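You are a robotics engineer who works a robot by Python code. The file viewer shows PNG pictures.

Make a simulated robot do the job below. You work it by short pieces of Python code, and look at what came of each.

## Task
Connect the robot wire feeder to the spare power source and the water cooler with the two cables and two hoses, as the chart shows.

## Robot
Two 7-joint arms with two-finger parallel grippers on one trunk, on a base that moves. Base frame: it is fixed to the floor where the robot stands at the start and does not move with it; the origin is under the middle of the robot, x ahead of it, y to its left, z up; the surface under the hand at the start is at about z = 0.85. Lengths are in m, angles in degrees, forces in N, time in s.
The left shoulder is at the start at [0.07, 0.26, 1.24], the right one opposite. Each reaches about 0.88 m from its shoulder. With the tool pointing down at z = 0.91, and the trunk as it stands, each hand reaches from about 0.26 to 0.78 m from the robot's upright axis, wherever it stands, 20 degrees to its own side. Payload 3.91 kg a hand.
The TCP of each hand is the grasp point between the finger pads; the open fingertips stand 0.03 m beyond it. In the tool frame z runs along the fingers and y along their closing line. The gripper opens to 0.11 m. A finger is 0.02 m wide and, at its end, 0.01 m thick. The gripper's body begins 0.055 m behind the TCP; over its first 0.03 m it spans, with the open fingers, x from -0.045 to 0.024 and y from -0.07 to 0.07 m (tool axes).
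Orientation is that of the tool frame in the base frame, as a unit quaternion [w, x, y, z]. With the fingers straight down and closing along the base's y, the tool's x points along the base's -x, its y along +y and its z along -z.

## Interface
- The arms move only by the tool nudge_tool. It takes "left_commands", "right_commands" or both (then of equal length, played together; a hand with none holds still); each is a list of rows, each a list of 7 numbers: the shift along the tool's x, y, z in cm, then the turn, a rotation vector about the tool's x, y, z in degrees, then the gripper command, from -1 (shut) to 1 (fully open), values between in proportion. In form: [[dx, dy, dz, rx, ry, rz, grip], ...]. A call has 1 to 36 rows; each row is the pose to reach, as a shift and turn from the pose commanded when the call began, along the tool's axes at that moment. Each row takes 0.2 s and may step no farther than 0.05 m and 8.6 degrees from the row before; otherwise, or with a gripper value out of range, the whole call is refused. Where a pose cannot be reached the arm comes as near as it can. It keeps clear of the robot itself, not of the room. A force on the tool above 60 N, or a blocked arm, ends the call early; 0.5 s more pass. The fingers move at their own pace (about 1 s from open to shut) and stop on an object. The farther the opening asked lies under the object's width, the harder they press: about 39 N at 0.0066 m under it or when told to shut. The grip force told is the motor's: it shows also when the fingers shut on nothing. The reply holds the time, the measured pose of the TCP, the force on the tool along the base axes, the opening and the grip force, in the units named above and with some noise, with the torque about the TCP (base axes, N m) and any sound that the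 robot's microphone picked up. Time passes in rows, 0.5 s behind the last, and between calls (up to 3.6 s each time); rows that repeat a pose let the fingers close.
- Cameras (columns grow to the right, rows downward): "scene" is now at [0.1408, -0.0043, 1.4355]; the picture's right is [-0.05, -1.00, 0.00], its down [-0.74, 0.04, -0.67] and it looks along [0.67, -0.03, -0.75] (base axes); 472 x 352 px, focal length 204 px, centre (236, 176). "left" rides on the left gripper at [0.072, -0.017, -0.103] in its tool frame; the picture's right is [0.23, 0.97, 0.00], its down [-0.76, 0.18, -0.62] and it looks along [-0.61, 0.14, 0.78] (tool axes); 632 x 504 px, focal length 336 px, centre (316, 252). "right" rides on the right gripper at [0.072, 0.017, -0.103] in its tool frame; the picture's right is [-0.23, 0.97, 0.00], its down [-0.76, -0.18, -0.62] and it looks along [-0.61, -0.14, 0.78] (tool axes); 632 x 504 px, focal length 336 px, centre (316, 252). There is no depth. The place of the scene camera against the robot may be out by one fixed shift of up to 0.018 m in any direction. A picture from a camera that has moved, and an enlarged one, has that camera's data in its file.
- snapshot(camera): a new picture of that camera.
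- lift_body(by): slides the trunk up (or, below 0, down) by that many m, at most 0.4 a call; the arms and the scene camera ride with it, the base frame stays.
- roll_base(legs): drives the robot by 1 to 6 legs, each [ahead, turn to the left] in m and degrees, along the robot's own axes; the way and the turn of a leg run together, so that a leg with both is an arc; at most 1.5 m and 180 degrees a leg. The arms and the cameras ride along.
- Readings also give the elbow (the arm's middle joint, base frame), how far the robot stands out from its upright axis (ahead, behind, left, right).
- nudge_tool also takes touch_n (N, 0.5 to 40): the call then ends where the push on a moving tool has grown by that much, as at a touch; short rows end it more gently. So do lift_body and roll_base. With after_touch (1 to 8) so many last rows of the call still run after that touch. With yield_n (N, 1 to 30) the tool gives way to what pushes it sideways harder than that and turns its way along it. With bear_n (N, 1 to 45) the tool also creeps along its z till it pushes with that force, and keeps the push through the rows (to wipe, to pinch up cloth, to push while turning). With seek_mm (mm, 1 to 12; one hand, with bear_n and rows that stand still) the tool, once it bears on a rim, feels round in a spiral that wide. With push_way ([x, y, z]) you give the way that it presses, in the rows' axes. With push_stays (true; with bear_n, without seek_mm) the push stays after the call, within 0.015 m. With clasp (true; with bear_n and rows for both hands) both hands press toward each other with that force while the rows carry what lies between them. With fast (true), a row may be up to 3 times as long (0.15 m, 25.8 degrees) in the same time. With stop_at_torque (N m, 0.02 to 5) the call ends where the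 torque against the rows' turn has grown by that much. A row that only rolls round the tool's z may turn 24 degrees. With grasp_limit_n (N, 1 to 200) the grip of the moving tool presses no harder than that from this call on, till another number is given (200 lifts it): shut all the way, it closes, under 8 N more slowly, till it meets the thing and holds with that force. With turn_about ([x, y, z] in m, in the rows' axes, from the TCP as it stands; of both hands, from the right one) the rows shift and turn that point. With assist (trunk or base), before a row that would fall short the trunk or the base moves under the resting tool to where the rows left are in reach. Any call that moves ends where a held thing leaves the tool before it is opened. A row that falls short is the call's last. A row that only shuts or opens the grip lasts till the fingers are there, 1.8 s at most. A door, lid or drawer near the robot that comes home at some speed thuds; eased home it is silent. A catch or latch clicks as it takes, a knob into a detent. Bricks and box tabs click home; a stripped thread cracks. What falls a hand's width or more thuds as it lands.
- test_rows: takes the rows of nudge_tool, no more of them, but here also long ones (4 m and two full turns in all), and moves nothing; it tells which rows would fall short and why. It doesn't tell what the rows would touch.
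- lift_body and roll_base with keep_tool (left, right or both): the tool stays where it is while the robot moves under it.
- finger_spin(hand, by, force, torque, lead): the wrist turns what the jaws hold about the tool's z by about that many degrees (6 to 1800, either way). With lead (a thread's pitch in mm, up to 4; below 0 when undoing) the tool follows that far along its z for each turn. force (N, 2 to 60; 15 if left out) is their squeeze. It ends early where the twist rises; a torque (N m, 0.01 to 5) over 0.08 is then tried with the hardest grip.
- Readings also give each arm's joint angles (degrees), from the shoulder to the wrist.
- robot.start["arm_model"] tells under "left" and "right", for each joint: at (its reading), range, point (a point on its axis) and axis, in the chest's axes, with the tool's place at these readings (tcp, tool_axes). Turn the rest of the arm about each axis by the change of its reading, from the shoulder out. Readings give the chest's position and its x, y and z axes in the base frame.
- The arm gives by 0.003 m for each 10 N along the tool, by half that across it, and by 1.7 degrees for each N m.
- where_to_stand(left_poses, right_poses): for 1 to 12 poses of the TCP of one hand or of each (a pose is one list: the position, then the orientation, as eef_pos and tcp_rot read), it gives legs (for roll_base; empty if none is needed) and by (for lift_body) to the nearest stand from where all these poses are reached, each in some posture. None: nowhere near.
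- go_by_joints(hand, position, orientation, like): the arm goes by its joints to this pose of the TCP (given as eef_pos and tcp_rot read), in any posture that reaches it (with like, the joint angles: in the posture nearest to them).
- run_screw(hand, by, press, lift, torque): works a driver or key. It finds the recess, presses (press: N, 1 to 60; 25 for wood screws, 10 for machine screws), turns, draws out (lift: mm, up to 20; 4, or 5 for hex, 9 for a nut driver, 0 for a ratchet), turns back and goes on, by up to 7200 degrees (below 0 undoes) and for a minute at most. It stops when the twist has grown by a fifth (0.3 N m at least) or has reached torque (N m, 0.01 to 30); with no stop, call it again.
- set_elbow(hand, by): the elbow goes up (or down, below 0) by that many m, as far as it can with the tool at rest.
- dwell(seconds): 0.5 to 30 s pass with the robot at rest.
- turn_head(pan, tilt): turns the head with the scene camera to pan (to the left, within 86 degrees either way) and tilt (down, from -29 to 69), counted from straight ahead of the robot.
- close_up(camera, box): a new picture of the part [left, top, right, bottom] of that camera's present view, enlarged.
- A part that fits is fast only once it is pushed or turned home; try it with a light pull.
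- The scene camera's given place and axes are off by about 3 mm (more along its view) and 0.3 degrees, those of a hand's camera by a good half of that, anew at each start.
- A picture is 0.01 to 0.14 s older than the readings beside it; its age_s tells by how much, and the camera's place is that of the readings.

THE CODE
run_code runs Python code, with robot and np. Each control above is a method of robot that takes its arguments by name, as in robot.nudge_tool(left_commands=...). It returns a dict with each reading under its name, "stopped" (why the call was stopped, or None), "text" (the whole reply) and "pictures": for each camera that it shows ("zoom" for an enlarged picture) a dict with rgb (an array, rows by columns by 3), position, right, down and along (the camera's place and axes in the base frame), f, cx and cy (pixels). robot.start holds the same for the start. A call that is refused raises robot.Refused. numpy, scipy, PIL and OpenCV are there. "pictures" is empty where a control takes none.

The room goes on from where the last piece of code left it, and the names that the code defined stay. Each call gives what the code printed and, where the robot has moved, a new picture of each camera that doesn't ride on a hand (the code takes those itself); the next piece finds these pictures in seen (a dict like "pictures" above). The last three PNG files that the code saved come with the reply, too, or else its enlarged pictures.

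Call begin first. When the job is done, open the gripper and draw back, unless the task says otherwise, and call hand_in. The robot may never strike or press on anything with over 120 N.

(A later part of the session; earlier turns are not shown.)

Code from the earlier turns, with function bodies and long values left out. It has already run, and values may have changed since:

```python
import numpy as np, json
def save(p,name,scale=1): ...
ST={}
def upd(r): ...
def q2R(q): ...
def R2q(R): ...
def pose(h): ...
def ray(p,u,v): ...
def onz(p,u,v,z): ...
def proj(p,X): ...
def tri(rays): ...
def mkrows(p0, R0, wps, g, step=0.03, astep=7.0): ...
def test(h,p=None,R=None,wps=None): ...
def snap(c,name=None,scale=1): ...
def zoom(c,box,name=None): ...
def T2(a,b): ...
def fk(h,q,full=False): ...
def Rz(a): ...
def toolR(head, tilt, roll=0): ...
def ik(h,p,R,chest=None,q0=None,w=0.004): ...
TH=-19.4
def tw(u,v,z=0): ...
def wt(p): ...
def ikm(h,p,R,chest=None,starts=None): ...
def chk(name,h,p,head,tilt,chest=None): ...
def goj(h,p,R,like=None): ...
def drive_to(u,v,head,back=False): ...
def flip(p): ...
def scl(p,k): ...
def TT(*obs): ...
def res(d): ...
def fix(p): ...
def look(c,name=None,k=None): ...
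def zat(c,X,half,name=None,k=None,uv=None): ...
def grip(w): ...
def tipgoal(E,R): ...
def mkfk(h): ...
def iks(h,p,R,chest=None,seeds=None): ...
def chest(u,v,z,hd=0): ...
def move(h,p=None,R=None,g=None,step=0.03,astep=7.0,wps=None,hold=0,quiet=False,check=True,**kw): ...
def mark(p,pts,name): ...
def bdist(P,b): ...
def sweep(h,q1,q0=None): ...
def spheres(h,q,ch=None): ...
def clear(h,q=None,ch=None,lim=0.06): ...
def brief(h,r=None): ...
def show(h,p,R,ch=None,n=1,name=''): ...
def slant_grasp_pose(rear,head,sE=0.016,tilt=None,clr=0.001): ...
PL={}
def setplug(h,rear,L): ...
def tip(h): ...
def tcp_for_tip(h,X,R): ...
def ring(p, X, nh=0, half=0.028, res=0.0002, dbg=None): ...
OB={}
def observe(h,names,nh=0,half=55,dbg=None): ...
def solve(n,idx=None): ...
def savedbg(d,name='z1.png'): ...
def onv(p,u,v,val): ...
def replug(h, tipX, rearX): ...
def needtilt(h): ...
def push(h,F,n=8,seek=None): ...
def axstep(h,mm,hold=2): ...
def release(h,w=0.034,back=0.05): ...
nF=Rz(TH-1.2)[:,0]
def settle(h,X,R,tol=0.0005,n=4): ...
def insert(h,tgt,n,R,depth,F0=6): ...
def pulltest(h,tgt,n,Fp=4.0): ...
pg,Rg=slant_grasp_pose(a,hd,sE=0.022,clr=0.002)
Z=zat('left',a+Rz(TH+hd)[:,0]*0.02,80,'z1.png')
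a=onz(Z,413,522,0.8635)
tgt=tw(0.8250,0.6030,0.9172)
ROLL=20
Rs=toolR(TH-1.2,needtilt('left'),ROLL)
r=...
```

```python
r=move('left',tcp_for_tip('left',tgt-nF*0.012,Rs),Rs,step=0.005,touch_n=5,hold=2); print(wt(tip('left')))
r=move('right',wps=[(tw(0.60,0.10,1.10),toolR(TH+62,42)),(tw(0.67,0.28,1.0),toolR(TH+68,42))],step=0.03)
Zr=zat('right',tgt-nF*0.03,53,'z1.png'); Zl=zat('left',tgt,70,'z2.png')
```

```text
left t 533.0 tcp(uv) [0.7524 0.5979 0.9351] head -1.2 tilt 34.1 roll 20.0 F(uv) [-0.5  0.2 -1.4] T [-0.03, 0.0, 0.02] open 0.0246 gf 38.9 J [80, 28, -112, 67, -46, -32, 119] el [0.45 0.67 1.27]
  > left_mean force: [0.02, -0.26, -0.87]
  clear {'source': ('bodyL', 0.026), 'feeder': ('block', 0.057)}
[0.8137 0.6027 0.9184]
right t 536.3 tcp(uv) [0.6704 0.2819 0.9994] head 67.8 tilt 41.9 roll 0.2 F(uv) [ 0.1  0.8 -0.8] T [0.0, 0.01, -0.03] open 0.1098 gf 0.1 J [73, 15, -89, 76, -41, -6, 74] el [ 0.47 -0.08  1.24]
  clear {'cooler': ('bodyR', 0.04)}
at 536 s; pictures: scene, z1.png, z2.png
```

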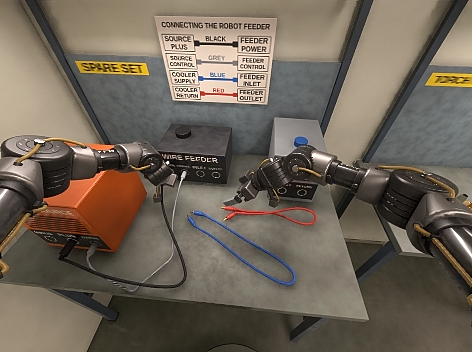

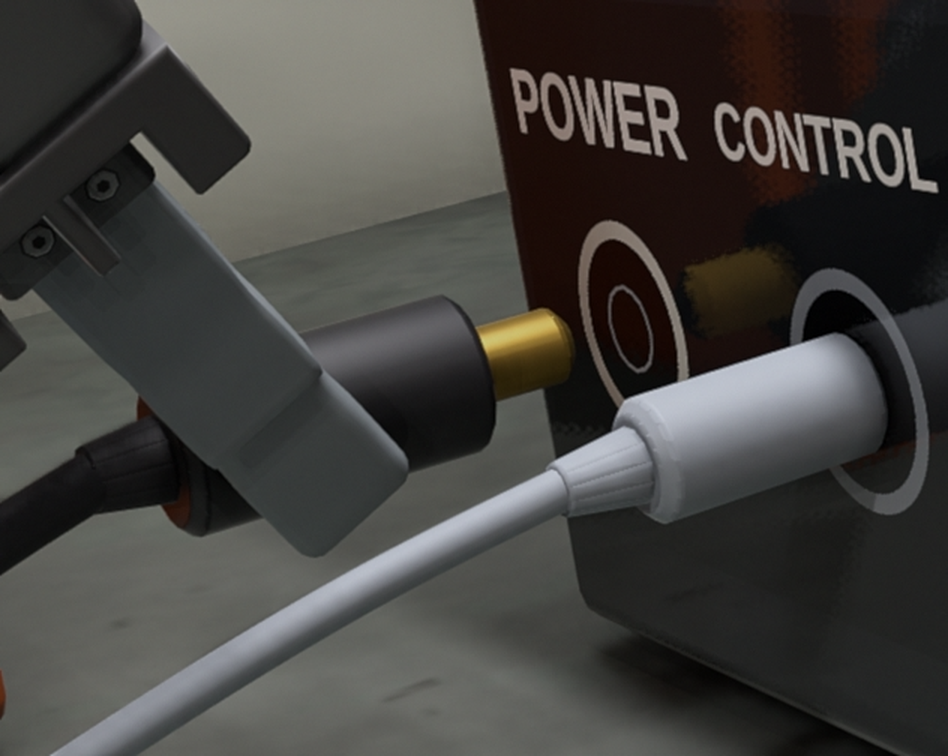

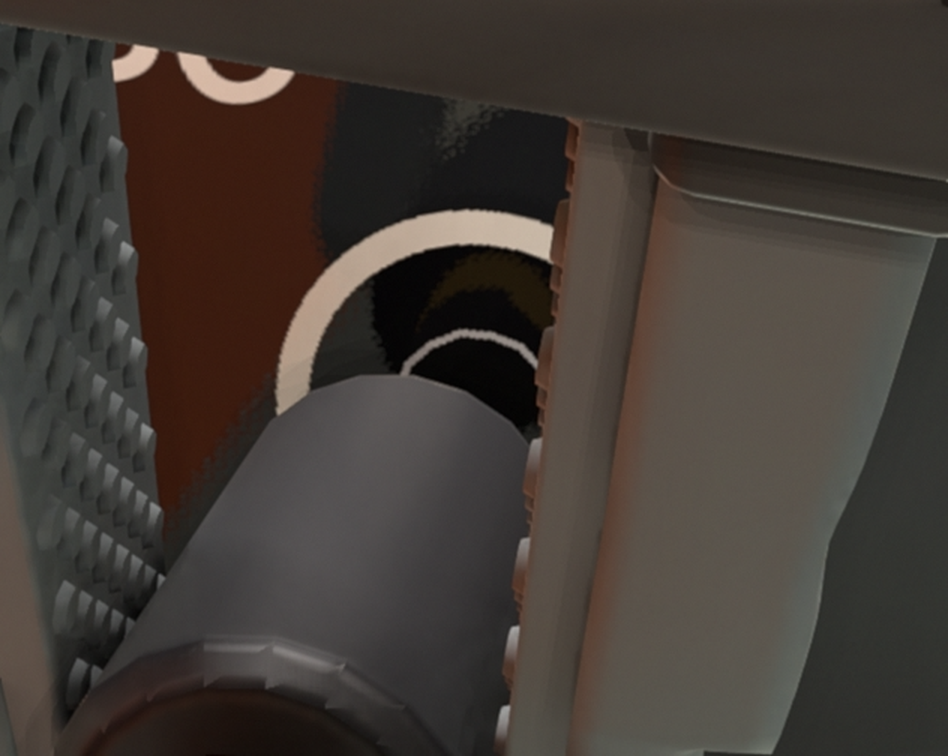

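```python
vv=wt(tip('left'))[1]
t_=onv(Zr,558,343,vv);sw_=onv(Zr,90,480,vv+0.0015);sx=onv(Zr,630,328,0.6030)
print('tip',wt(t_),'front',wt(onv(Zr,458,371,vv)),'sw',wt(sw_),'sock',wt(sx),'model tip',wt(tip('left')))
d=wt(t_-sw_); pitch=np.degrees(np.arctan2(d[2],d[0])); print('pitch',pitch)
tgt=tip('left')+(sx-t_); print(wt(tgt))
Rs=toolR(TH-1.2,needtilt('left')-pitch,ROLL)
```

```text
tip [0.8112 0.6032 0.9188] front [0.7931 0.6032 0.919 ] sw [0.7324 0.6047 0.9183] sock [0.8243 0.603  0.9179] model tip [0.8137 0.6032 0.9181]
pitch 0.34970511917996705
[0.8269 0.603  0.9172]
at 536 s; pictures: none, as the robot has not moved
```

```python
Rs=toolR(TH-1.2,needtilt('left'),ROLL)
settle('left',tgt-nF*0.004,Rs,tol=0.001,n=3)
r=insert('left',tgt,nF,Rs,0.018)
Zr=zat('right',tgt-nF*0.03,53,'z1.png')
if (tip('left')-tgt)@nF>0.001:
    r=push('left',20,n=8); print(np.round(wt(tip('left')-tgt)*1000,1))
    Zr2=zat('right',tgt-nF*0.03,53,'z2.png')
```

```text
settled 0 [-0.2 -0.2  0.4]
left t 540.6 tcp(uv) [0.7664 0.5975 0.9349] head -1.7 tilt 33.3 roll 19.8 F(uv) [ 0.3 -1.9 -1.7] T [0.0, 0.01, -0.09] open 0.0246 gf 39.3 J [80, 26, -114, 62, -45, -28, 118] el [0.46 0.65 1.27]
  STOPPED: stopped in row 10 (left hand): the force on the tool changed by as much as was asked; the commanded pose now lies on the row's line, as far along as the tool got
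  clear {'source': ('bodyL', 0.028), 'feeder': ('block', 0.042)}
tip-tgt [ 0.6 -1.1  0.2]
at 541 s; pictures: scene, z1.png
```

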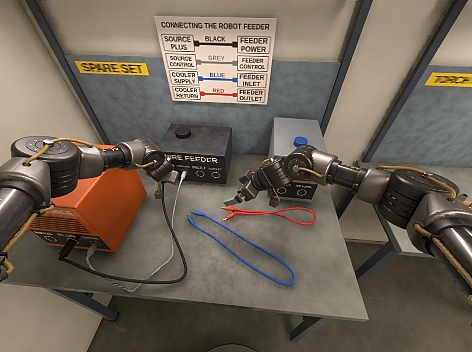

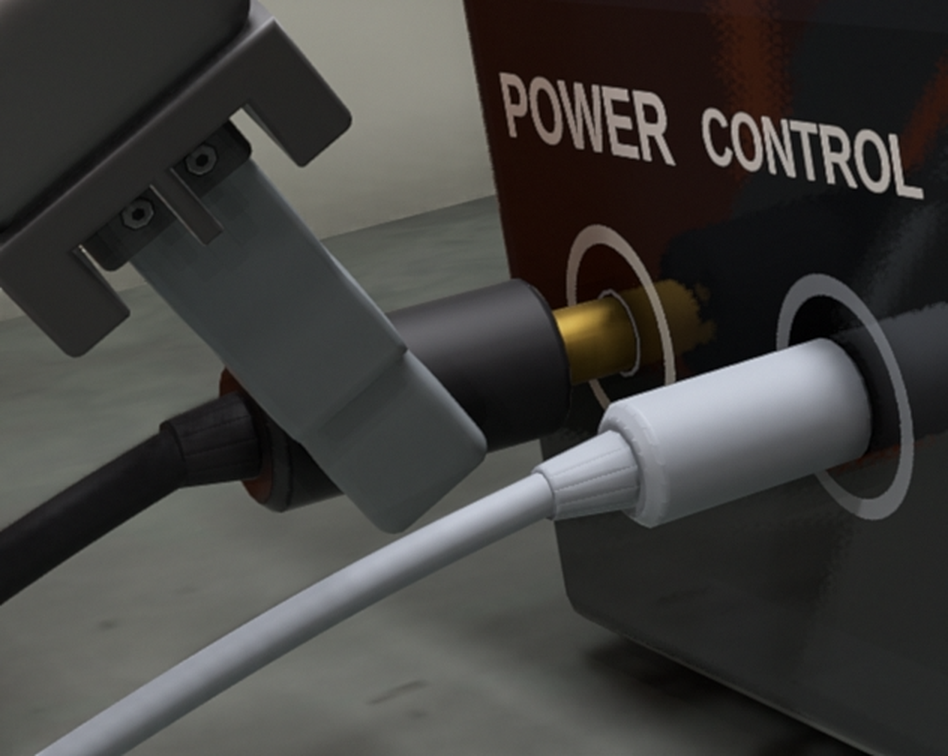

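```python
r=push('left',14,n=8); print(np.round(wt(tip('left')-tgt)*1000,1))
Zr2=zat('right',tgt-nF*0.03,53,'z2.png')
```

```text
left t 542.4 tcp(uv) [0.7767 0.5969 0.9352] head -1.6 tilt 33.3 roll 19.7 F(uv) [-9.2 -2.8  0.3] T [0.01, 0.22, -0.11] open 0.0246 gf 39.2 J [80, 24, -113, 57, -44, -26, 116] el [0.46 0.64 1.27]
  > left_mean force: [-6.14, -0.27, -0.3]
  clear {'source': ('bodyL', 0.028), 'feeder': ('block', 0.031)}
[10.9 -1.6  0.5]
at 542 s; pictures: scene, z2.png
```

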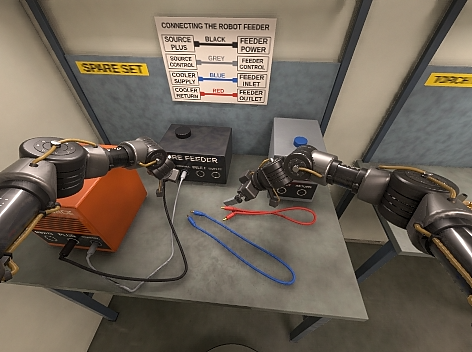

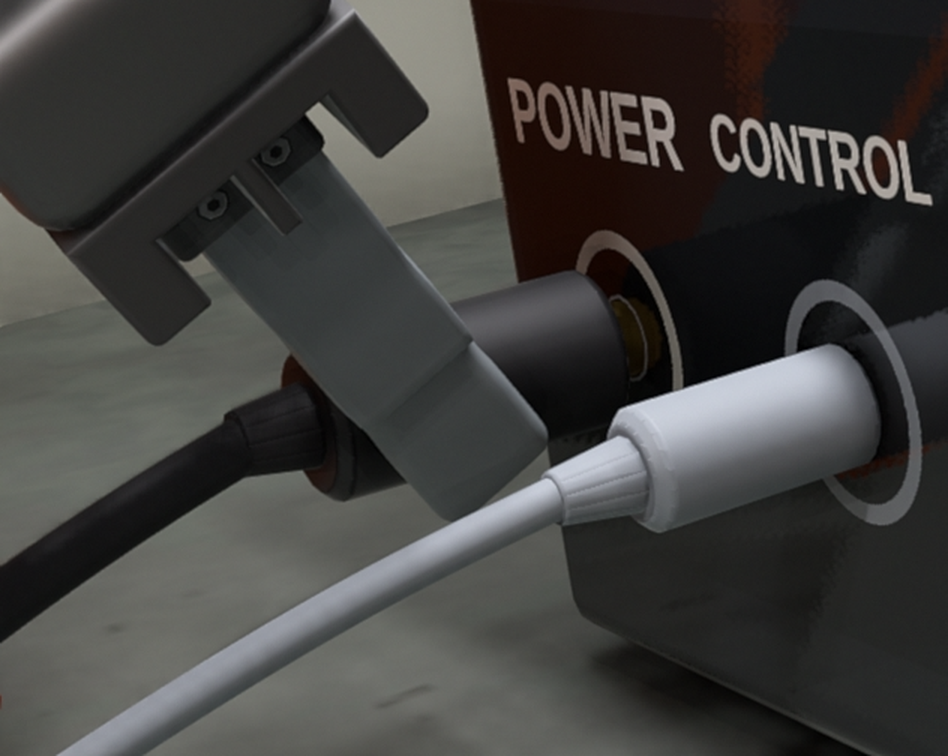

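```python
r=push('left',26,n=10); print(np.round(wt(tip('left')-tgt)*1000,1))
if 'snap' in r['text']:
    ok=pulltest('left',tgt,nF,5); print(ok)
    if ok: r=release('left',w=0.040,back=0.06)
Zr2=zat('right',tgt-nF*0.03,53,'z2.png')
```

```text
left t 544.6 tcp(uv) [0.7819 0.5969 0.9354] head -1.5 tilt 33.0 roll 19.8 F(uv) [-27.   -2.    0.7] T [-0.06, 0.21, -0.03] open 0.0246 gf 39.4 J [79, 22, -113, 53, -44, -24, 114] el [0.46 0.63 1.26]
  > left_mean force: [-19.38, 3.87, 0.2]
  > heard: snap
  clear {'source': ('bodyL', 0.028), 'feeder': ('block', 0.025)}
[16.  -1.3  0.4]
  pull -18.7 F [-18.8  -2.3   0.6] depth 16.0 []
  pull -10.4 F [-10.4  -2.4   0.4] depth 16.1 []
  pull -2.1 F [-2.2 -2.8  0.2] depth 16.0 []
  pull 4.6 F [ 4.6 -2.1 -0.5] depth 15.4 []
  pull 5.5 F [ 5.5 -2.2 -1. ] depth 15.4 []
  relaxed 1.0
True
left t 550.0 tcp(uv) [0.781  0.5977 0.9342] head -1.1 tilt 33.7 roll 19.9 F(uv) [ 0.5 -0.2 -0.4] T [0.03, -0.02, -0.01] open 0.0394 gf 0.0 J [79, 24, -112, 56, -44, -27, 115] el [0.46 0.64 1.26]
  > left_mean force: [0.27, -0.78, -0.15]
  clear {'source': ('bodyL', 0.026), 'feeder': ('block', 0.025)}
left t 552.8 tcp(uv) [0.7495 0.5814 0.9824] head -1.0 tilt 33.8 roll 19.9 F(uv) [0.1 0.7 0. ] T [0.01, 0.01, 0.0] open 0.0394 gf 0.0 J [85, 28, -111, 72, -54, -33, 125] el [0.46 0.67 1.3 ]
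  clear {'source': ('bodyL', 0.043), 'feeder': ('block', 0.06)}
at 553 s; pictures: scene, z2.png
```

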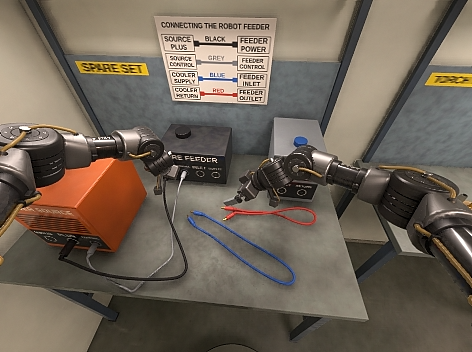

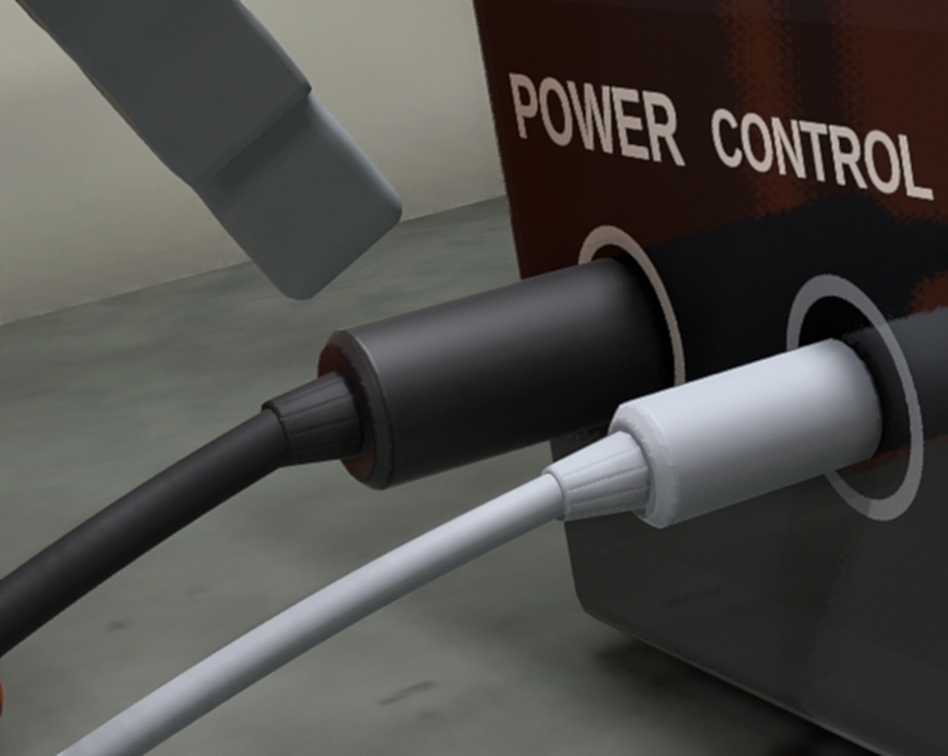

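```python
r=move('right',tw(0.56,0.0,1.10),toolR(TH+55,42),step=0.03,quiet=True)
r=move('left',wps=[(tw(0.68,0.53,1.10),toolR(TH-10,40)),(tw(0.56,0.54,1.20),toolR(TH-25,50))],step=0.025)
s=zat('scene',tw(0.64,0.385,0.86),40,'s.png')
```

```text
left t 558.6 tcp(uv) [0.5603 0.5381 1.1989] head -24.8 tilt 49.8 roll -0.2 F(uv) [ 0.1 -0.5 -0.1] T [0.01, -0.03, 0.01] open 0.0394 gf 0.0 J [103, 66, -96, 135, -52, -26, 127] el [0.29 0.85 1.38]
at 559 s; pictures: scene, s.png
```

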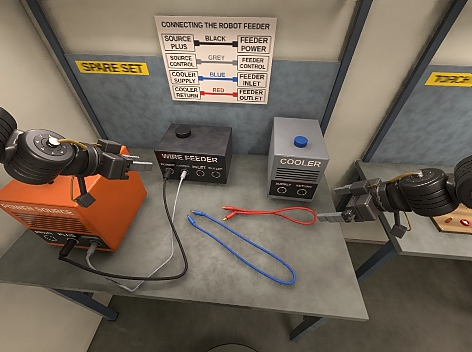

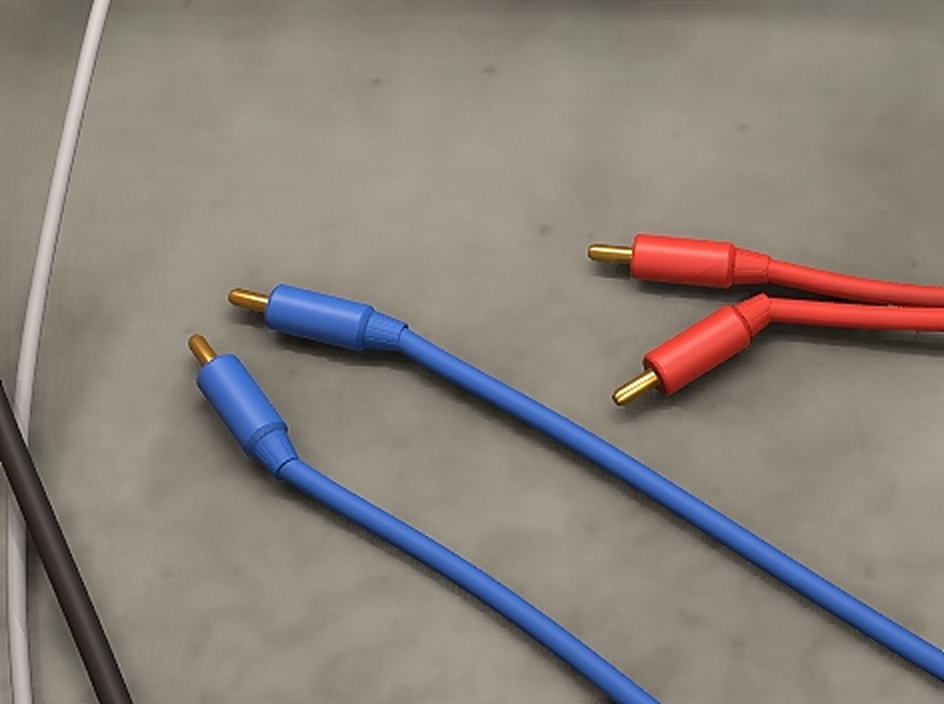

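```python
HP={}
for n,re,fr,tp in(('B',(732,265),(634,256),(588,252)),('A',(737,325),(658,376),(614,401)),('b1',(368,328),(273,306),(229,296)),('b2',(268,440),(214,370),(193,337))):
    a=onz(s,*re,0.858);b=onz(s,*fr,0.858);c=onz(s,*tp,0.858);d=wt(c-a);HP[n]=(a,np.degrees(np.arctan2(d[1],d[0]))); print(n,wt(a),'head %.0f'%HP[n][1],'body %.4f pin %.4f'%(np.linalg.norm(b-a),np.linalg.norm(c-b)))
zc=ST['chest position'][2]
def sh(h,p,R,ch,name):
    sd=[[78,25,-105,70,-40,-15,100]]
    o=iks(h,p,R,ch,seeds=sd+[[70,10,-100,50,-40,10,40]])
    print('  ',name,h,*( (np.round(o[0][1]),np.round(wt(o[0][2]),2),clear(h,o[0][1],ch)) if o else ('none',)))
for ch in(chest(0.05,0.25,zc,0),chest(0.05,0.25,zc,20),chest(0.09,0.25,zc,25)):
    print(ch)
    sh('right',tw(0.66,0.32,0.882),toolR(TH+130,0),ch,'A vert')
    sh('left',tw(0.66,0.32,0.882),toolR(TH-50,0),ch,'A vert')
    sh('right',*slant_grasp_pose(*HP['B'],sE=0.014),ch,'B')
    sh('right',*slant_grasp_pose(*HP['b1'],sE=0.014),ch,'b1')
    sh('right',*slant_grasp_pose(*HP['b2'],sE=0.014),ch,'b2')
    sh('left',*slant_grasp_pose(*HP['b2'],sE=0.014),ch,'b2')
    for h in('right','left'):
        sh(h,tw(0.79,0.392,0.94),toolR(TH,32),ch,'OUTLET');sh(h,tw(0.79,0.463,0.94),toolR(TH,32),ch,'INLET')
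    sh('right',tw(0.73,0.11,0.94),toolR(TH-3,32),ch,'SUPPLY');sh('right',tw(0.73,0.03,0.94),toolR(TH-3,32),ch,'RETURN')
```

```text
B [0.6844 0.3032 0.858 ] head 89 body 0.0345 pin 0.0163
A [0.6598 0.299  0.858 ] head 132 body 0.0333 pin 0.0173
b1 [0.6469 0.4241 0.858 ] head 80 body 0.0349 pin 0.0163
b2 [0.6007 0.4476 0.858 ] head 43 body 0.0349 pin 0.0161
[np.float64(0.13020141586830586), np.float64(0.21919760789271509), 1.3394, -19.4]
   A vert right none
   A vert left [ 72.  -6. -97.  31. -72.  -5.  77.] [0.47 0.44 1.22] {}
   B right [  72.   -9. -120.   30.  -32.   33.   60.] [0.47 0.07 1.21] {'cooler': ('w6', 0.026)}
   b1 right none
   b2 right none
   b2 left [  27.    7.  -26.   86.  -70. -102.  134.] [0.32 0.55 1.02] {}
   OUTLET right none
   INLET right none
   OUTLET left [ 66.  11. -73.  51. -49. -39. 105.] [0.47 0.56 1.2 ] {'feeder': ('block', 0.017)}
   INLET left [ 66.  20. -73.  55. -49. -36. 104.] [0.46 0.61 1.2 ] {'source': ('elbow', 0.046), 'feeder': ('block', 0.017)}
   SUPPLY right [ 74.  16. -95.  71. -54. -37. 138.] [ 0.48 -0.09  1.23] {'cooler': ('block', 0.02)}
   RETURN right [ 75.  26. -97.  76. -50. -34. 133.] [ 0.46 -0.15  1.24] {'cooler': ('block', 0.02)}
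[np.float64(0.13020141586830586), np.float64(0.21919760789271509), 1.3394, 0.6000000000000014]
   A vert right [  79.    7. -116.   58.  -62.    5.   34.] [0.56 0.14 1.26] {}
   A vert left none
   B right [ 65.  30. -91.  69. -43.   3.  55.] [ 0.55 -0.02  1.2 ] {'cooler': ('w5', 0.019)}
   b1 right [ 63.  16. -87.  67. -43. -11.  68.] [0.54 0.07 1.17] {}
   b2 right [ 55.  11. -79.  79. -47. -49. 103.] [0.51 0.1  1.13] {}
   b2 left [ 46.  -5. -60.  64. -52. -83. 130.] [0.31 0.56 1.09] {}
   OUTLET right [ 66.   1. -65.  38. -48. -53. 114.] [0.53 0.17 1.19] {'feeder': ('block', 0.017)}
   INLET right none
   OUTLET left none
   INLET left none
   SUPPLY right [ 73.  45. -96.  95. -59. -44. 155.] [ 0.55 -0.11  1.25] {'cooler': ('block', 0.02)}
   RETURN right [ 73.  57. -99.  99. -50. -41. 145.] [ 0.52 -0.18  1.26] {'cooler': ('block', 0.02)}
[np.float64(0.1679303221862099), np.float64(0.20591116261736694), 1.3394, 5.600000000000001]
   A vert right [  85.   15. -127.   80.  -52.    2.   52.] [0.63 0.14 1.29] {}
   A vert left none
   B right [ 61.  40. -89.  86. -40.  -6.  61.] [ 0.6  -0.04  1.19] {'cooler': ('w5', 0.009)}
   b1 right [ 60.  25. -87.  83. -42. -20.  75.] [0.6  0.05 1.16] {}
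   b2 right [ 51.  16. -78.  90. -52. -57. 113.] [0.56 0.1  1.11] {}
   b2 left [ 42.  -6. -61.  69. -54. -87. 129.] [0.31 0.56 1.07] {}
   OUTLET right [ 59.  11. -59.  59. -63. -64. 131.] [0.58 0.14 1.16] {'feeder': ('block', 0.017)}
   INLET right [ 63.  -0. -62.  41. -50. -61. 120.] [0.56 0.22 1.18] {'feeder': ('block', 0.017)}
   OUTLET left none
   INLET left none
   SUPPLY right [ 55.  53. -73. 107. -74. -54. 161.] [ 0.58 -0.12  1.2 ] {'cooler': ('block', 0.02)}
   RETURN right [ 54.  66. -78. 110. -57. -49. 147.] [ 0.54 -0.2   1.24] {'cooler': ('block', 0.02)}
at 559 s; pictures: none, as the robot has not moved
```

```python
r=move('left',tw(0.54,0.42,1.20),toolR(TH-40,50),step=0.025)
r=move('right',tw(0.50,-0.08,1.14),toolR(TH+50,42),step=0.03,quiet=True)
r=upd(robot.roll_base(legs=[[0.04,0],[0,22]])); brief('left',r); brief('right'); print(ST['robot x, y, heading'])
r=upd(robot.turn_head(pan=-20,tilt=48))
aB,hB=HP['B']; Rv=toolR(TH+hB,0); pv=aB+Rz(TH+hB)[:,0]*0.022; pv[2]=0.882
r=move('right',wps=[(pv+[0,0,0.16],toolR(TH+hB,10)),(pv+[0,0,0.04],Rv)],g=grip(0.024),step=0.02)
R2=look('right','r.png')
```

```text
left t 560.2 tcp(uv) [0.5389 0.4213 1.2006] head -40.5 tilt 49.9 roll 0.1 F(uv) [ 0.4 -0.5  0.6] T [0.0, -0.01, -0.01] open 0.0394 gf 0.0 J [102, 52, -95, 138, -50, -26, 129] el [0.37 0.79 1.39]
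left t 564.1 tcp(uv) [0.4794 0.5934 1.2005] head -18.4 tilt 50.0 roll 0.2 F(uv) [ 0.2 -0.  -1.4] T [0.0, 0.01, 0.01] open 0.0394 gf 0.0 J [102, 52, -95, 138, -50, -26, 129] el [0.18 0.87 1.39]
right t 564.1 tcp(uv) [0.6296 0.1139 1.1381] head 72.0 tilt 42.3 roll 0.0 F(uv) [-0.7  0.1  0.2] T [-0.01, 0.01, 0.0] open 0.1098 gf 0.1 J [80, 80, -79, 131, -50, 0, 90] el [ 0.48 -0.27  1.33]
[0.1623, 0.2071, 3.1]
right t 570.2 tcp(uv) [0.6848 0.3249 0.9224] head 89.3 tilt 0.0 roll 0.3 F(uv) [-0.   0.1  0.3] T [-0.03, 0.02, 0.01] open 0.0242 gf 0.0 J [83, 14, -109, 70, -68, 1, 81] el [0.62 0.12 1.27]
  clear {'feeder': ('bodyR', 0.045)}
at 570 s; pictures: scene, r.png
```

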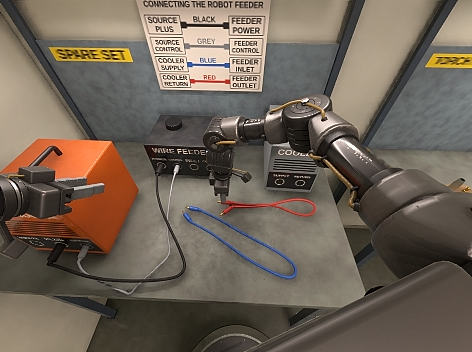

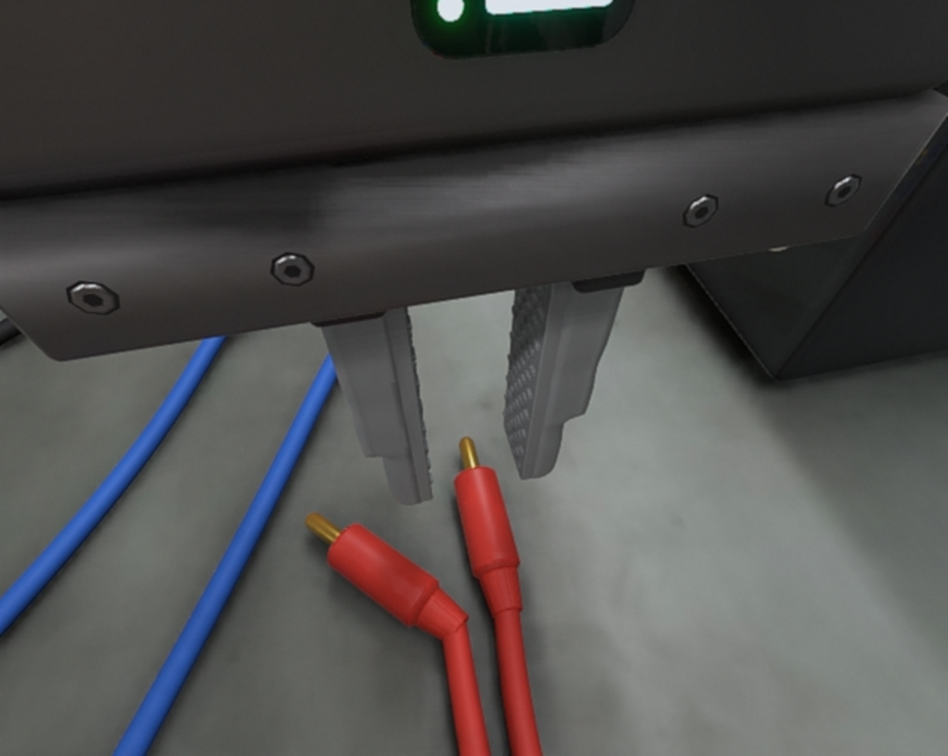

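```python
a=onz(R2,497,570,0.858);c=onz(R2,466,440,0.858);sw=onz(R2,508,610,0.858); d=wt(c-a); hd=np.degrees(np.arctan2(d[1],d[0])); print(wt(a),wt(sw),hd)
def vgrip(h,rear,hd,s=0.022,z=0.8822,lim=15):
    Rv=toolR(TH+hd,0); pv=rear+Rz(TH+hd)[:,0]*s; pv[2]=z
    r=move(h,pv+[0,0,0.02],Rv,step=0.008,quiet=True)
    r=move(h,pv,Rv,step=0.004,touch_n=3,quiet=True)
    if r.get('stopped') and pose(h)[0][2]>z+0.002: raise Exception('stopped high')
    return move(h,g=-1,grasp_limit_n=lim,hold=2)
def swing(h,sw,h0,h1,rad,sw1=None,z=0.8822,lift=0.005):
    sw=np.array(sw);sw1=sw if sw1 is None else np.array(sw1); n=int(abs(h1-h0)/12)+1; wps=[]
    for i in range(n+1):
        t=i/n; hh=h0+(h1-h0)*t; p=sw+(sw1-sw)*t+Rz(TH+hh)[:,0]*rad; p[2]=z+lift; wps.append((p,toolR(TH+hh,0)))
    p=wps[-1][0].copy();p[2]=z;wps.append((p,wps[-1][1]))
    return move(h,wps=wps,step=0.01,astep=6.5)
r=vgrip('right',a,hd)
r=swing('right',sw,hd,18,0.034)
R2=look('right','r.png')
```

```text
[0.6881 0.3018 0.858 ] [0.6882 0.2892 0.858 ] 88.28362003749952
right t 574.1 tcp(uv) [0.6894 0.3236 0.8826] head 88.1 tilt -0.2 roll -0.1 F(uv) [-1.4 -0.4  0.3] T [-0.03, -0.01, -0.04] open 0.0146 gf 15.0 J [79, 12, -110, 64, -65, 0, 78] el [0.61 0.13 1.25]
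  > right_mean force: [-0.19, 0.09, 0.12]
  clear {'feeder': ('bodyR', 0.042)}
right t 577.2 tcp(uv) [0.7208 0.2977 0.8829] head 17.8 tilt -0.2 roll -0.0 F(uv) [ 0.   0.  -0.2] T [-0.01, 0.0, 0.0] open 0.0147 gf 14.9 J [73, 15, -95, 54, -73, -8, 134] el [0.61 0.11 1.22]
  clear {'feeder': ('block', 0.052), 'cooler': ('bodyR', 0.052)}
at 577 s; pictures: scene, r.png
```

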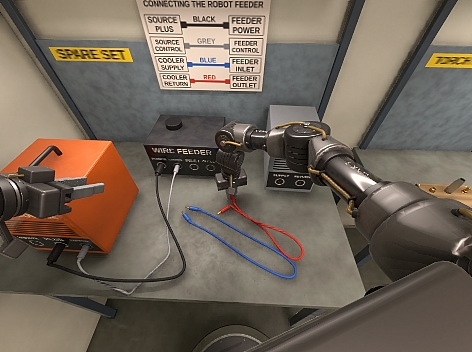

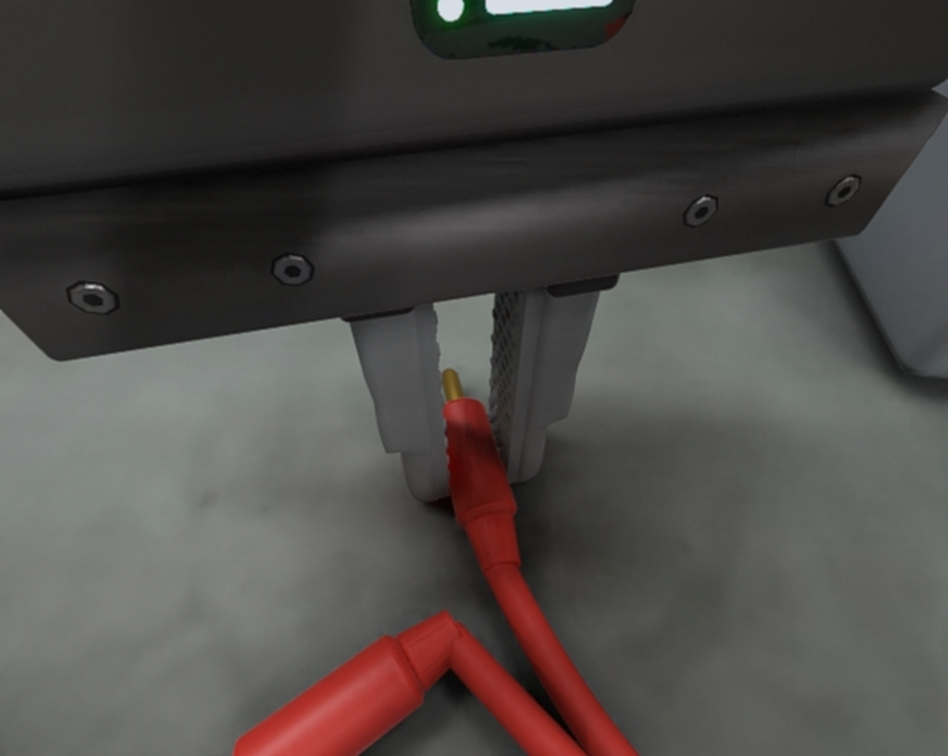

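```python
r=move('right',g=grip(0.026),hold=1,quiet=True)
p,R=pose('right'); rear=p-Rz(TH+18)[:,0]*0.022; rear[2]=0.858
pg,Rg=slant_grasp_pose(rear,18,sE=0.014)
r=move('right',pg+[0,0,0.022],Rg,step=0.01,astep=5)
Z=zat('right',rear+Rz(TH+18)[:,0]*0.012,70,'z1.png'); s=zat('scene',tw(0.58,0.2,0.86),70,'s.png')
```

```text
right t 580.0 tcp(uv) [0.697  0.2915 0.903 ] head 17.7 tilt 32.0 roll 0.0 F(uv) [ 0.   0.5 -0.3] T [-0.03, 0.0, -0.01] open 0.0256 gf 0.0 J [69, 29, -97, 95, -57, -49, 150] el [0.6  0.01 1.2 ]
at 580 s; pictures: scene, z1.png, s.png
```

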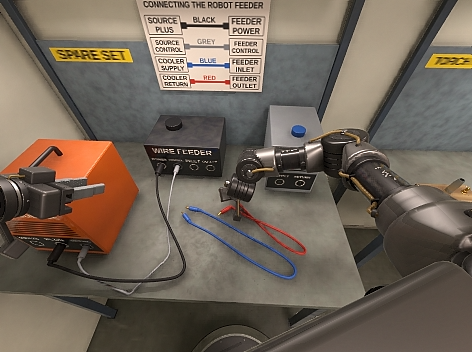

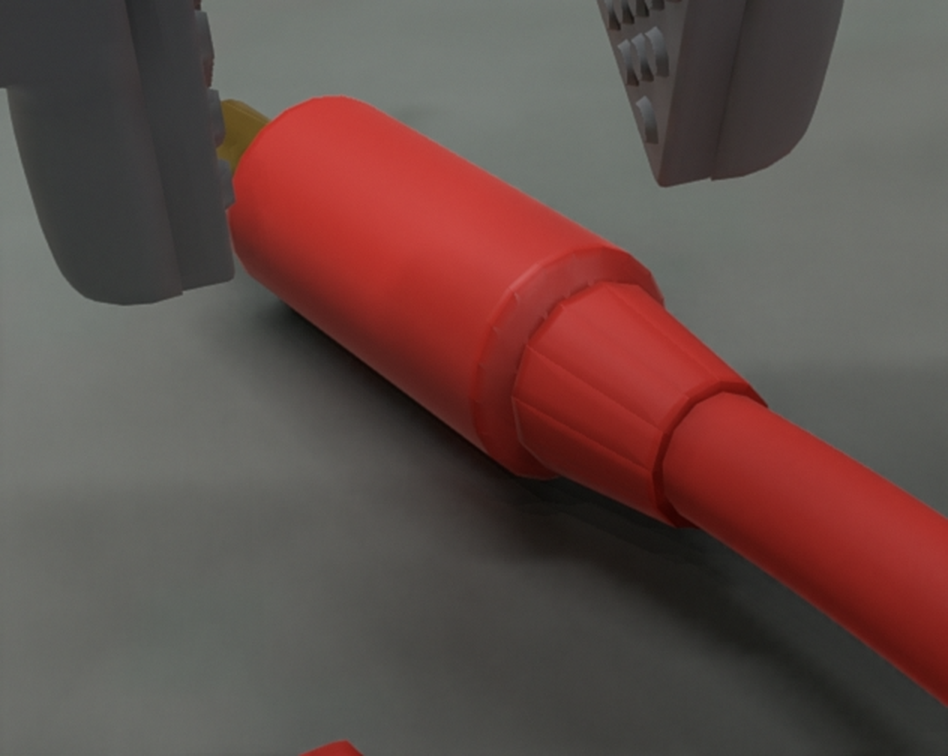

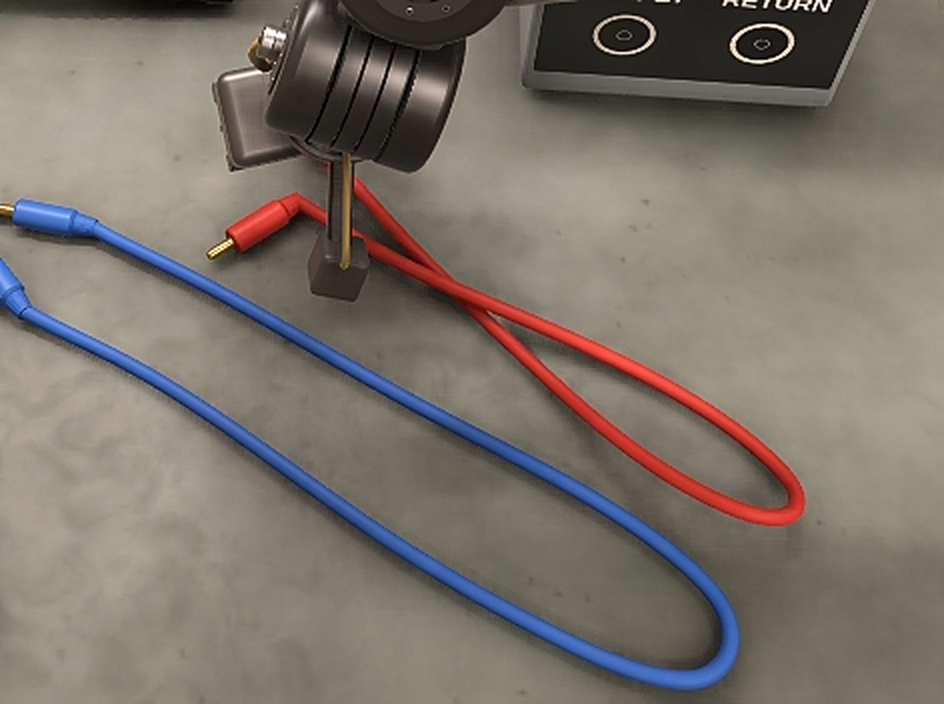

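```python
def plugpose(Z,re,fr,z):
    a=onz(Z,*re,z);b=onz(Z,*fr,z); d=wt(b-a); hd=np.degrees(np.arctan2(d[1],d[0])); print('rear',wt(a),'len %.4f head %.1f'%(np.linalg.norm(d),hd)); return a,hd
a,hd=plugpose(Z,(570,362),(312,190),0.858)
pg,Rg=slant_grasp_pose(a,hd,sE=0.016)
r=move('right',pg+[0,0,0.02],Rg,step=0.008,astep=5,g=grip(0.028))
Z=zat('right',a+Rz(TH+hd)[:,0]*0.012,70,'z1.png')
```

```text
rear [0.7132 0.2899 0.858 ] len 0.0324 head 42.9
right t 581.7 tcp(uv) [0.7151 0.2897 0.9017] head 43.4 tilt 31.9 roll -0.0 F(uv) [ 0.2 -0.  -1. ] T [0.01, -0.01, 0.01] open 0.0278 gf 0.1 J [73, 36, -104, 94, -36, -32, 113] el [ 0.61 -0.03  1.22]
  clear {'cooler': ('bodyR', 0.035)}
at 582 s; pictures: scene, z1.png
```

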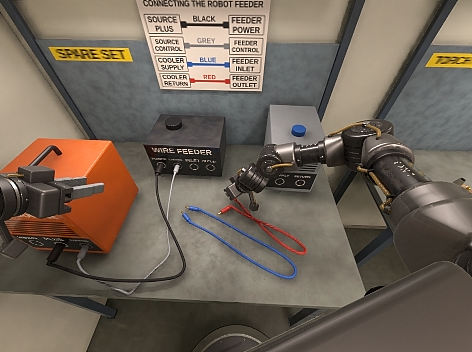

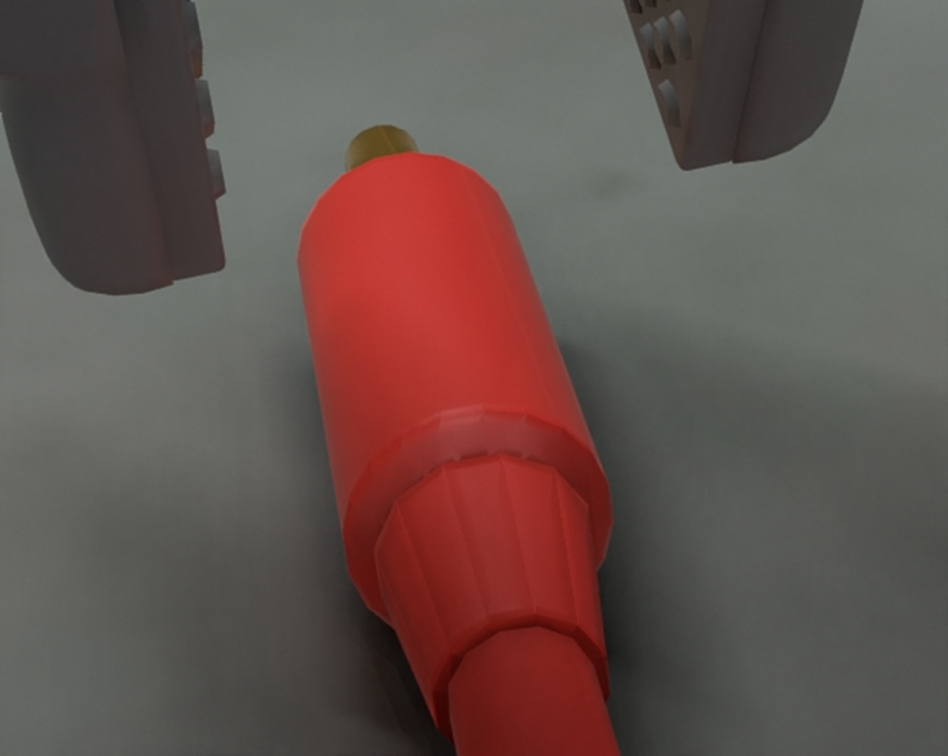

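```python
a,hd=plugpose(Z,(477,528),(405,252),0.858)
def sgrip(h,a,hd,sE=0.016,clr=0.001):
    pg,Rg=slant_grasp_pose(a,hd,sE=sE,clr=clr)
    r=move(h,pg+[0,0,0.012],Rg,step=0.008,quiet=True)
    r=move(h,pg,Rg,step=0.003,touch_n=3)
    p,R=pose(h)
    if p[2]>pg[2]+0.0008 and not r.get('stopped'): r=move(h,pg,Rg,step=0.001,touch_n=3)
    r=move(h,g=-1,grasp_limit_n=200,hold=2)
    return zat(h,a+Rz(TH+hd)[:,0]*0.012,70,'z1.png')
Z=sgrip('right',a,hd)
```

```text
rear [0.7096 0.2901 0.858 ] len 0.0310 head 41.4
right t 584.4 tcp(uv) [0.7111 0.2911 0.8813] head 41.3 tilt 32.2 roll -0.1 F(uv) [-0.4 -0.4  1. ] T [0.02, 0.05, -0.02] open 0.0278 gf 0.1 J [70, 35, -104, 93, -34, -34, 114] el [ 0.61 -0.02  1.21]
  clear {'cooler': ('bodyR', 0.04)}
right t 585.5 tcp(uv) [0.7115 0.2913 0.8812] head 41.3 tilt 31.6 roll 0.3 F(uv) [-0.3 -0.3  0.5] T [-0.02, 0.0, -0.01] open 0.0141 gf 39.2 J [70, 35, -104, 92, -34, -34, 114] el [ 0.61 -0.02  1.21]
  > right_mean force: [0.12, 0.02, 0.15]
  clear {'cooler': ('bodyR', 0.04)}
at 586 s; pictures: scene, z1.png
```

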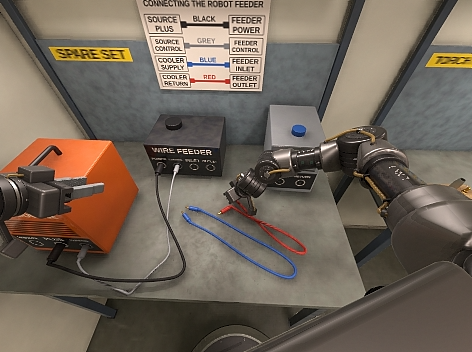

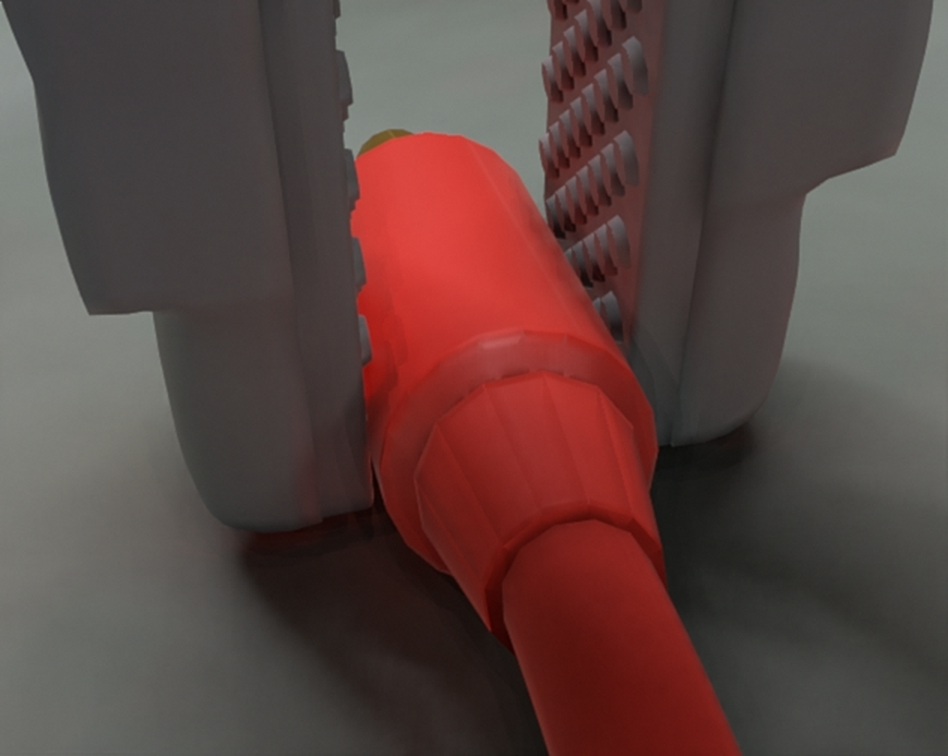

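```python
a=onz(Z,518,458,0.858); p,R=pose('right'); print('rear in tool',R.T@(a-p)); setplug('right',a,0.050); print(PL['right'])
Rs=toolR(TH-1.2,needtilt('right'))
tgt=tw(0.8215,0.3928,0.9172)
r=move('right',wps=[(p+[0,0,0.04],R),(tcp_for_tip('right',tgt-nF*0.03+tw(0,-0.05,0.01),Rs),Rs)],step=0.01,astep=3)
dbg=[];OBr=dict(OB); OB={}
observe('right',['OUTLET','INLET'],nh=-1.2,dbg=dbg)
r=move('right',tcp_for_tip('right',tgt-nF*0.03+tw(0,0.0,0.06),Rs),Rs,step=0.01)
observe('right',['OUTLET','INLET'],nh=-1.2,dbg=dbg); savedbg(dbg)
s=zat('scene',tw(0.62,0.3,0.86),80,'s.png')
```

```text
rear in tool [ 0.0124 -0.0004  0.0196]
{'rear': array([0.0124, 0.    , 0.0196]), 'ax': array([-0.8517, -0.    ,  0.5241]), 'tip': array([-0.0302, -0.    ,  0.0458])}
right t 589.8 tcp(uv) [0.7391 0.3429 0.9518] head -1.1 tilt 32.0 roll -0.0 F(uv) [ 0.2 -0.3 -1.1] T [-0.04, -0.06, 0.04] open 0.0141 gf 38.3 J [75, 15, -92, 77, -76, -45, 173] el [0.61 0.11 1.23]
OUTLET [0.8238 0.3945 0.9155] r 0.0172 sc 39.9
INLET [0.8247 0.4662 0.9159] r 0.0172 sc 36.7
right t 595.3 tcp(uv) [0.7442 0.3957 1.0008] head -1.5 tilt 31.5 roll 0.0 F(uv) [-0.   0.1 -2.1] T [-0.03, -0.05, 0.01] open 0.0141 gf 39.2 J [79, 7, -89, 68, -82, -41, 173] el [0.6  0.16 1.26]
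OUTLET [0.8238 0.3941 0.9143] r 0.0156 sc 14.6
INLET [0.8246 0.4638 0.9163] r 0.0168 sc 40.1
at 596 s; pictures: scene, z1.png, s.png
```

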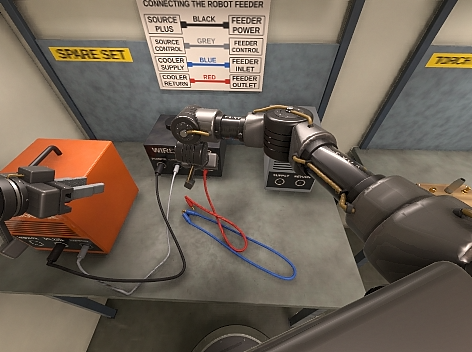

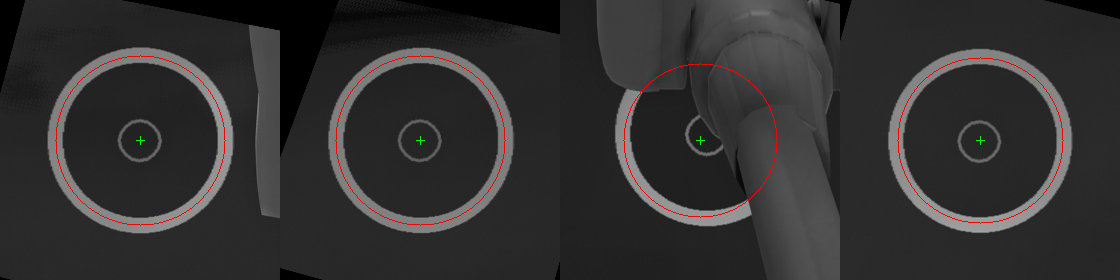

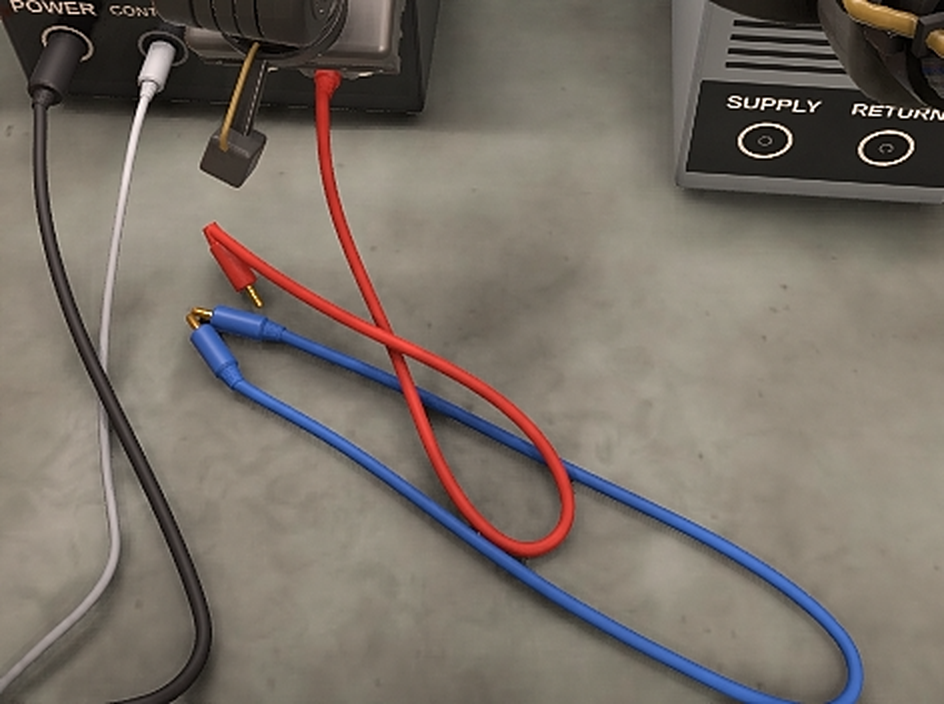

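```python
Rs=toolR(TH-1.2,needtilt('right'),15)
tgt=tw(0.8205,0.3930,0.9170)
r=move('right',wps=[(tcp_for_tip('right',tgt-nF*0.025+[0,0,0.01],Rs),Rs),(tcp_for_tip('right',tgt-nF*0.010,Rs),Rs)],step=0.008,astep=3,hold=2); print(wt(tip('right')))
Rl=toolR(TH-40,40)
show('left',tw(0.63,0.54,1.10),Rl)
r=move('left',tw(0.63,0.54,1.10),Rl,step=0.02)
Zl=zat('left',tgt-nF*0.025,53,'z1.png'); Zr=zat('right',tgt,70,'z2.png')
```

```text
right t 598.1 tcp(uv) [0.762  0.3873 0.939 ] head -1.1 tilt 32.5 roll 15.3 F(uv) [ 0.7  1.  -0.8] T [0.03, -0.01, 0.05] open 0.0141 gf 39.3 J [65, 18, -79, 74, -56, -48, 152] el [0.6  0.09 1.18]
  > right_mean force: [0.07, -0.27, -0.03]
  clear {'feeder': ('block', 0.046)}
[0.8119 0.3925 0.9166]
 left m40 [  94.   28. -102.   95.  -40.   -1.   95.] el [0.31 0.79 1.35] {'source': ('cam', 0.048)}
left t 601.0 tcp(uv) [0.6304 0.5409 1.1005] head -40.1 tilt 40.3 roll -0.0 F(uv) [-0.7 -0.6  0. ] T [0.07, 0.0, -0.01] open 0.0394 gf 0.0 J [92, 29, -98, 95, -42, -2, 94] el [0.31 0.79 1.33]
  clear {'source': ('cam', 0.048)}
at 601 s; pictures: scene, z1.png, z2.png
```

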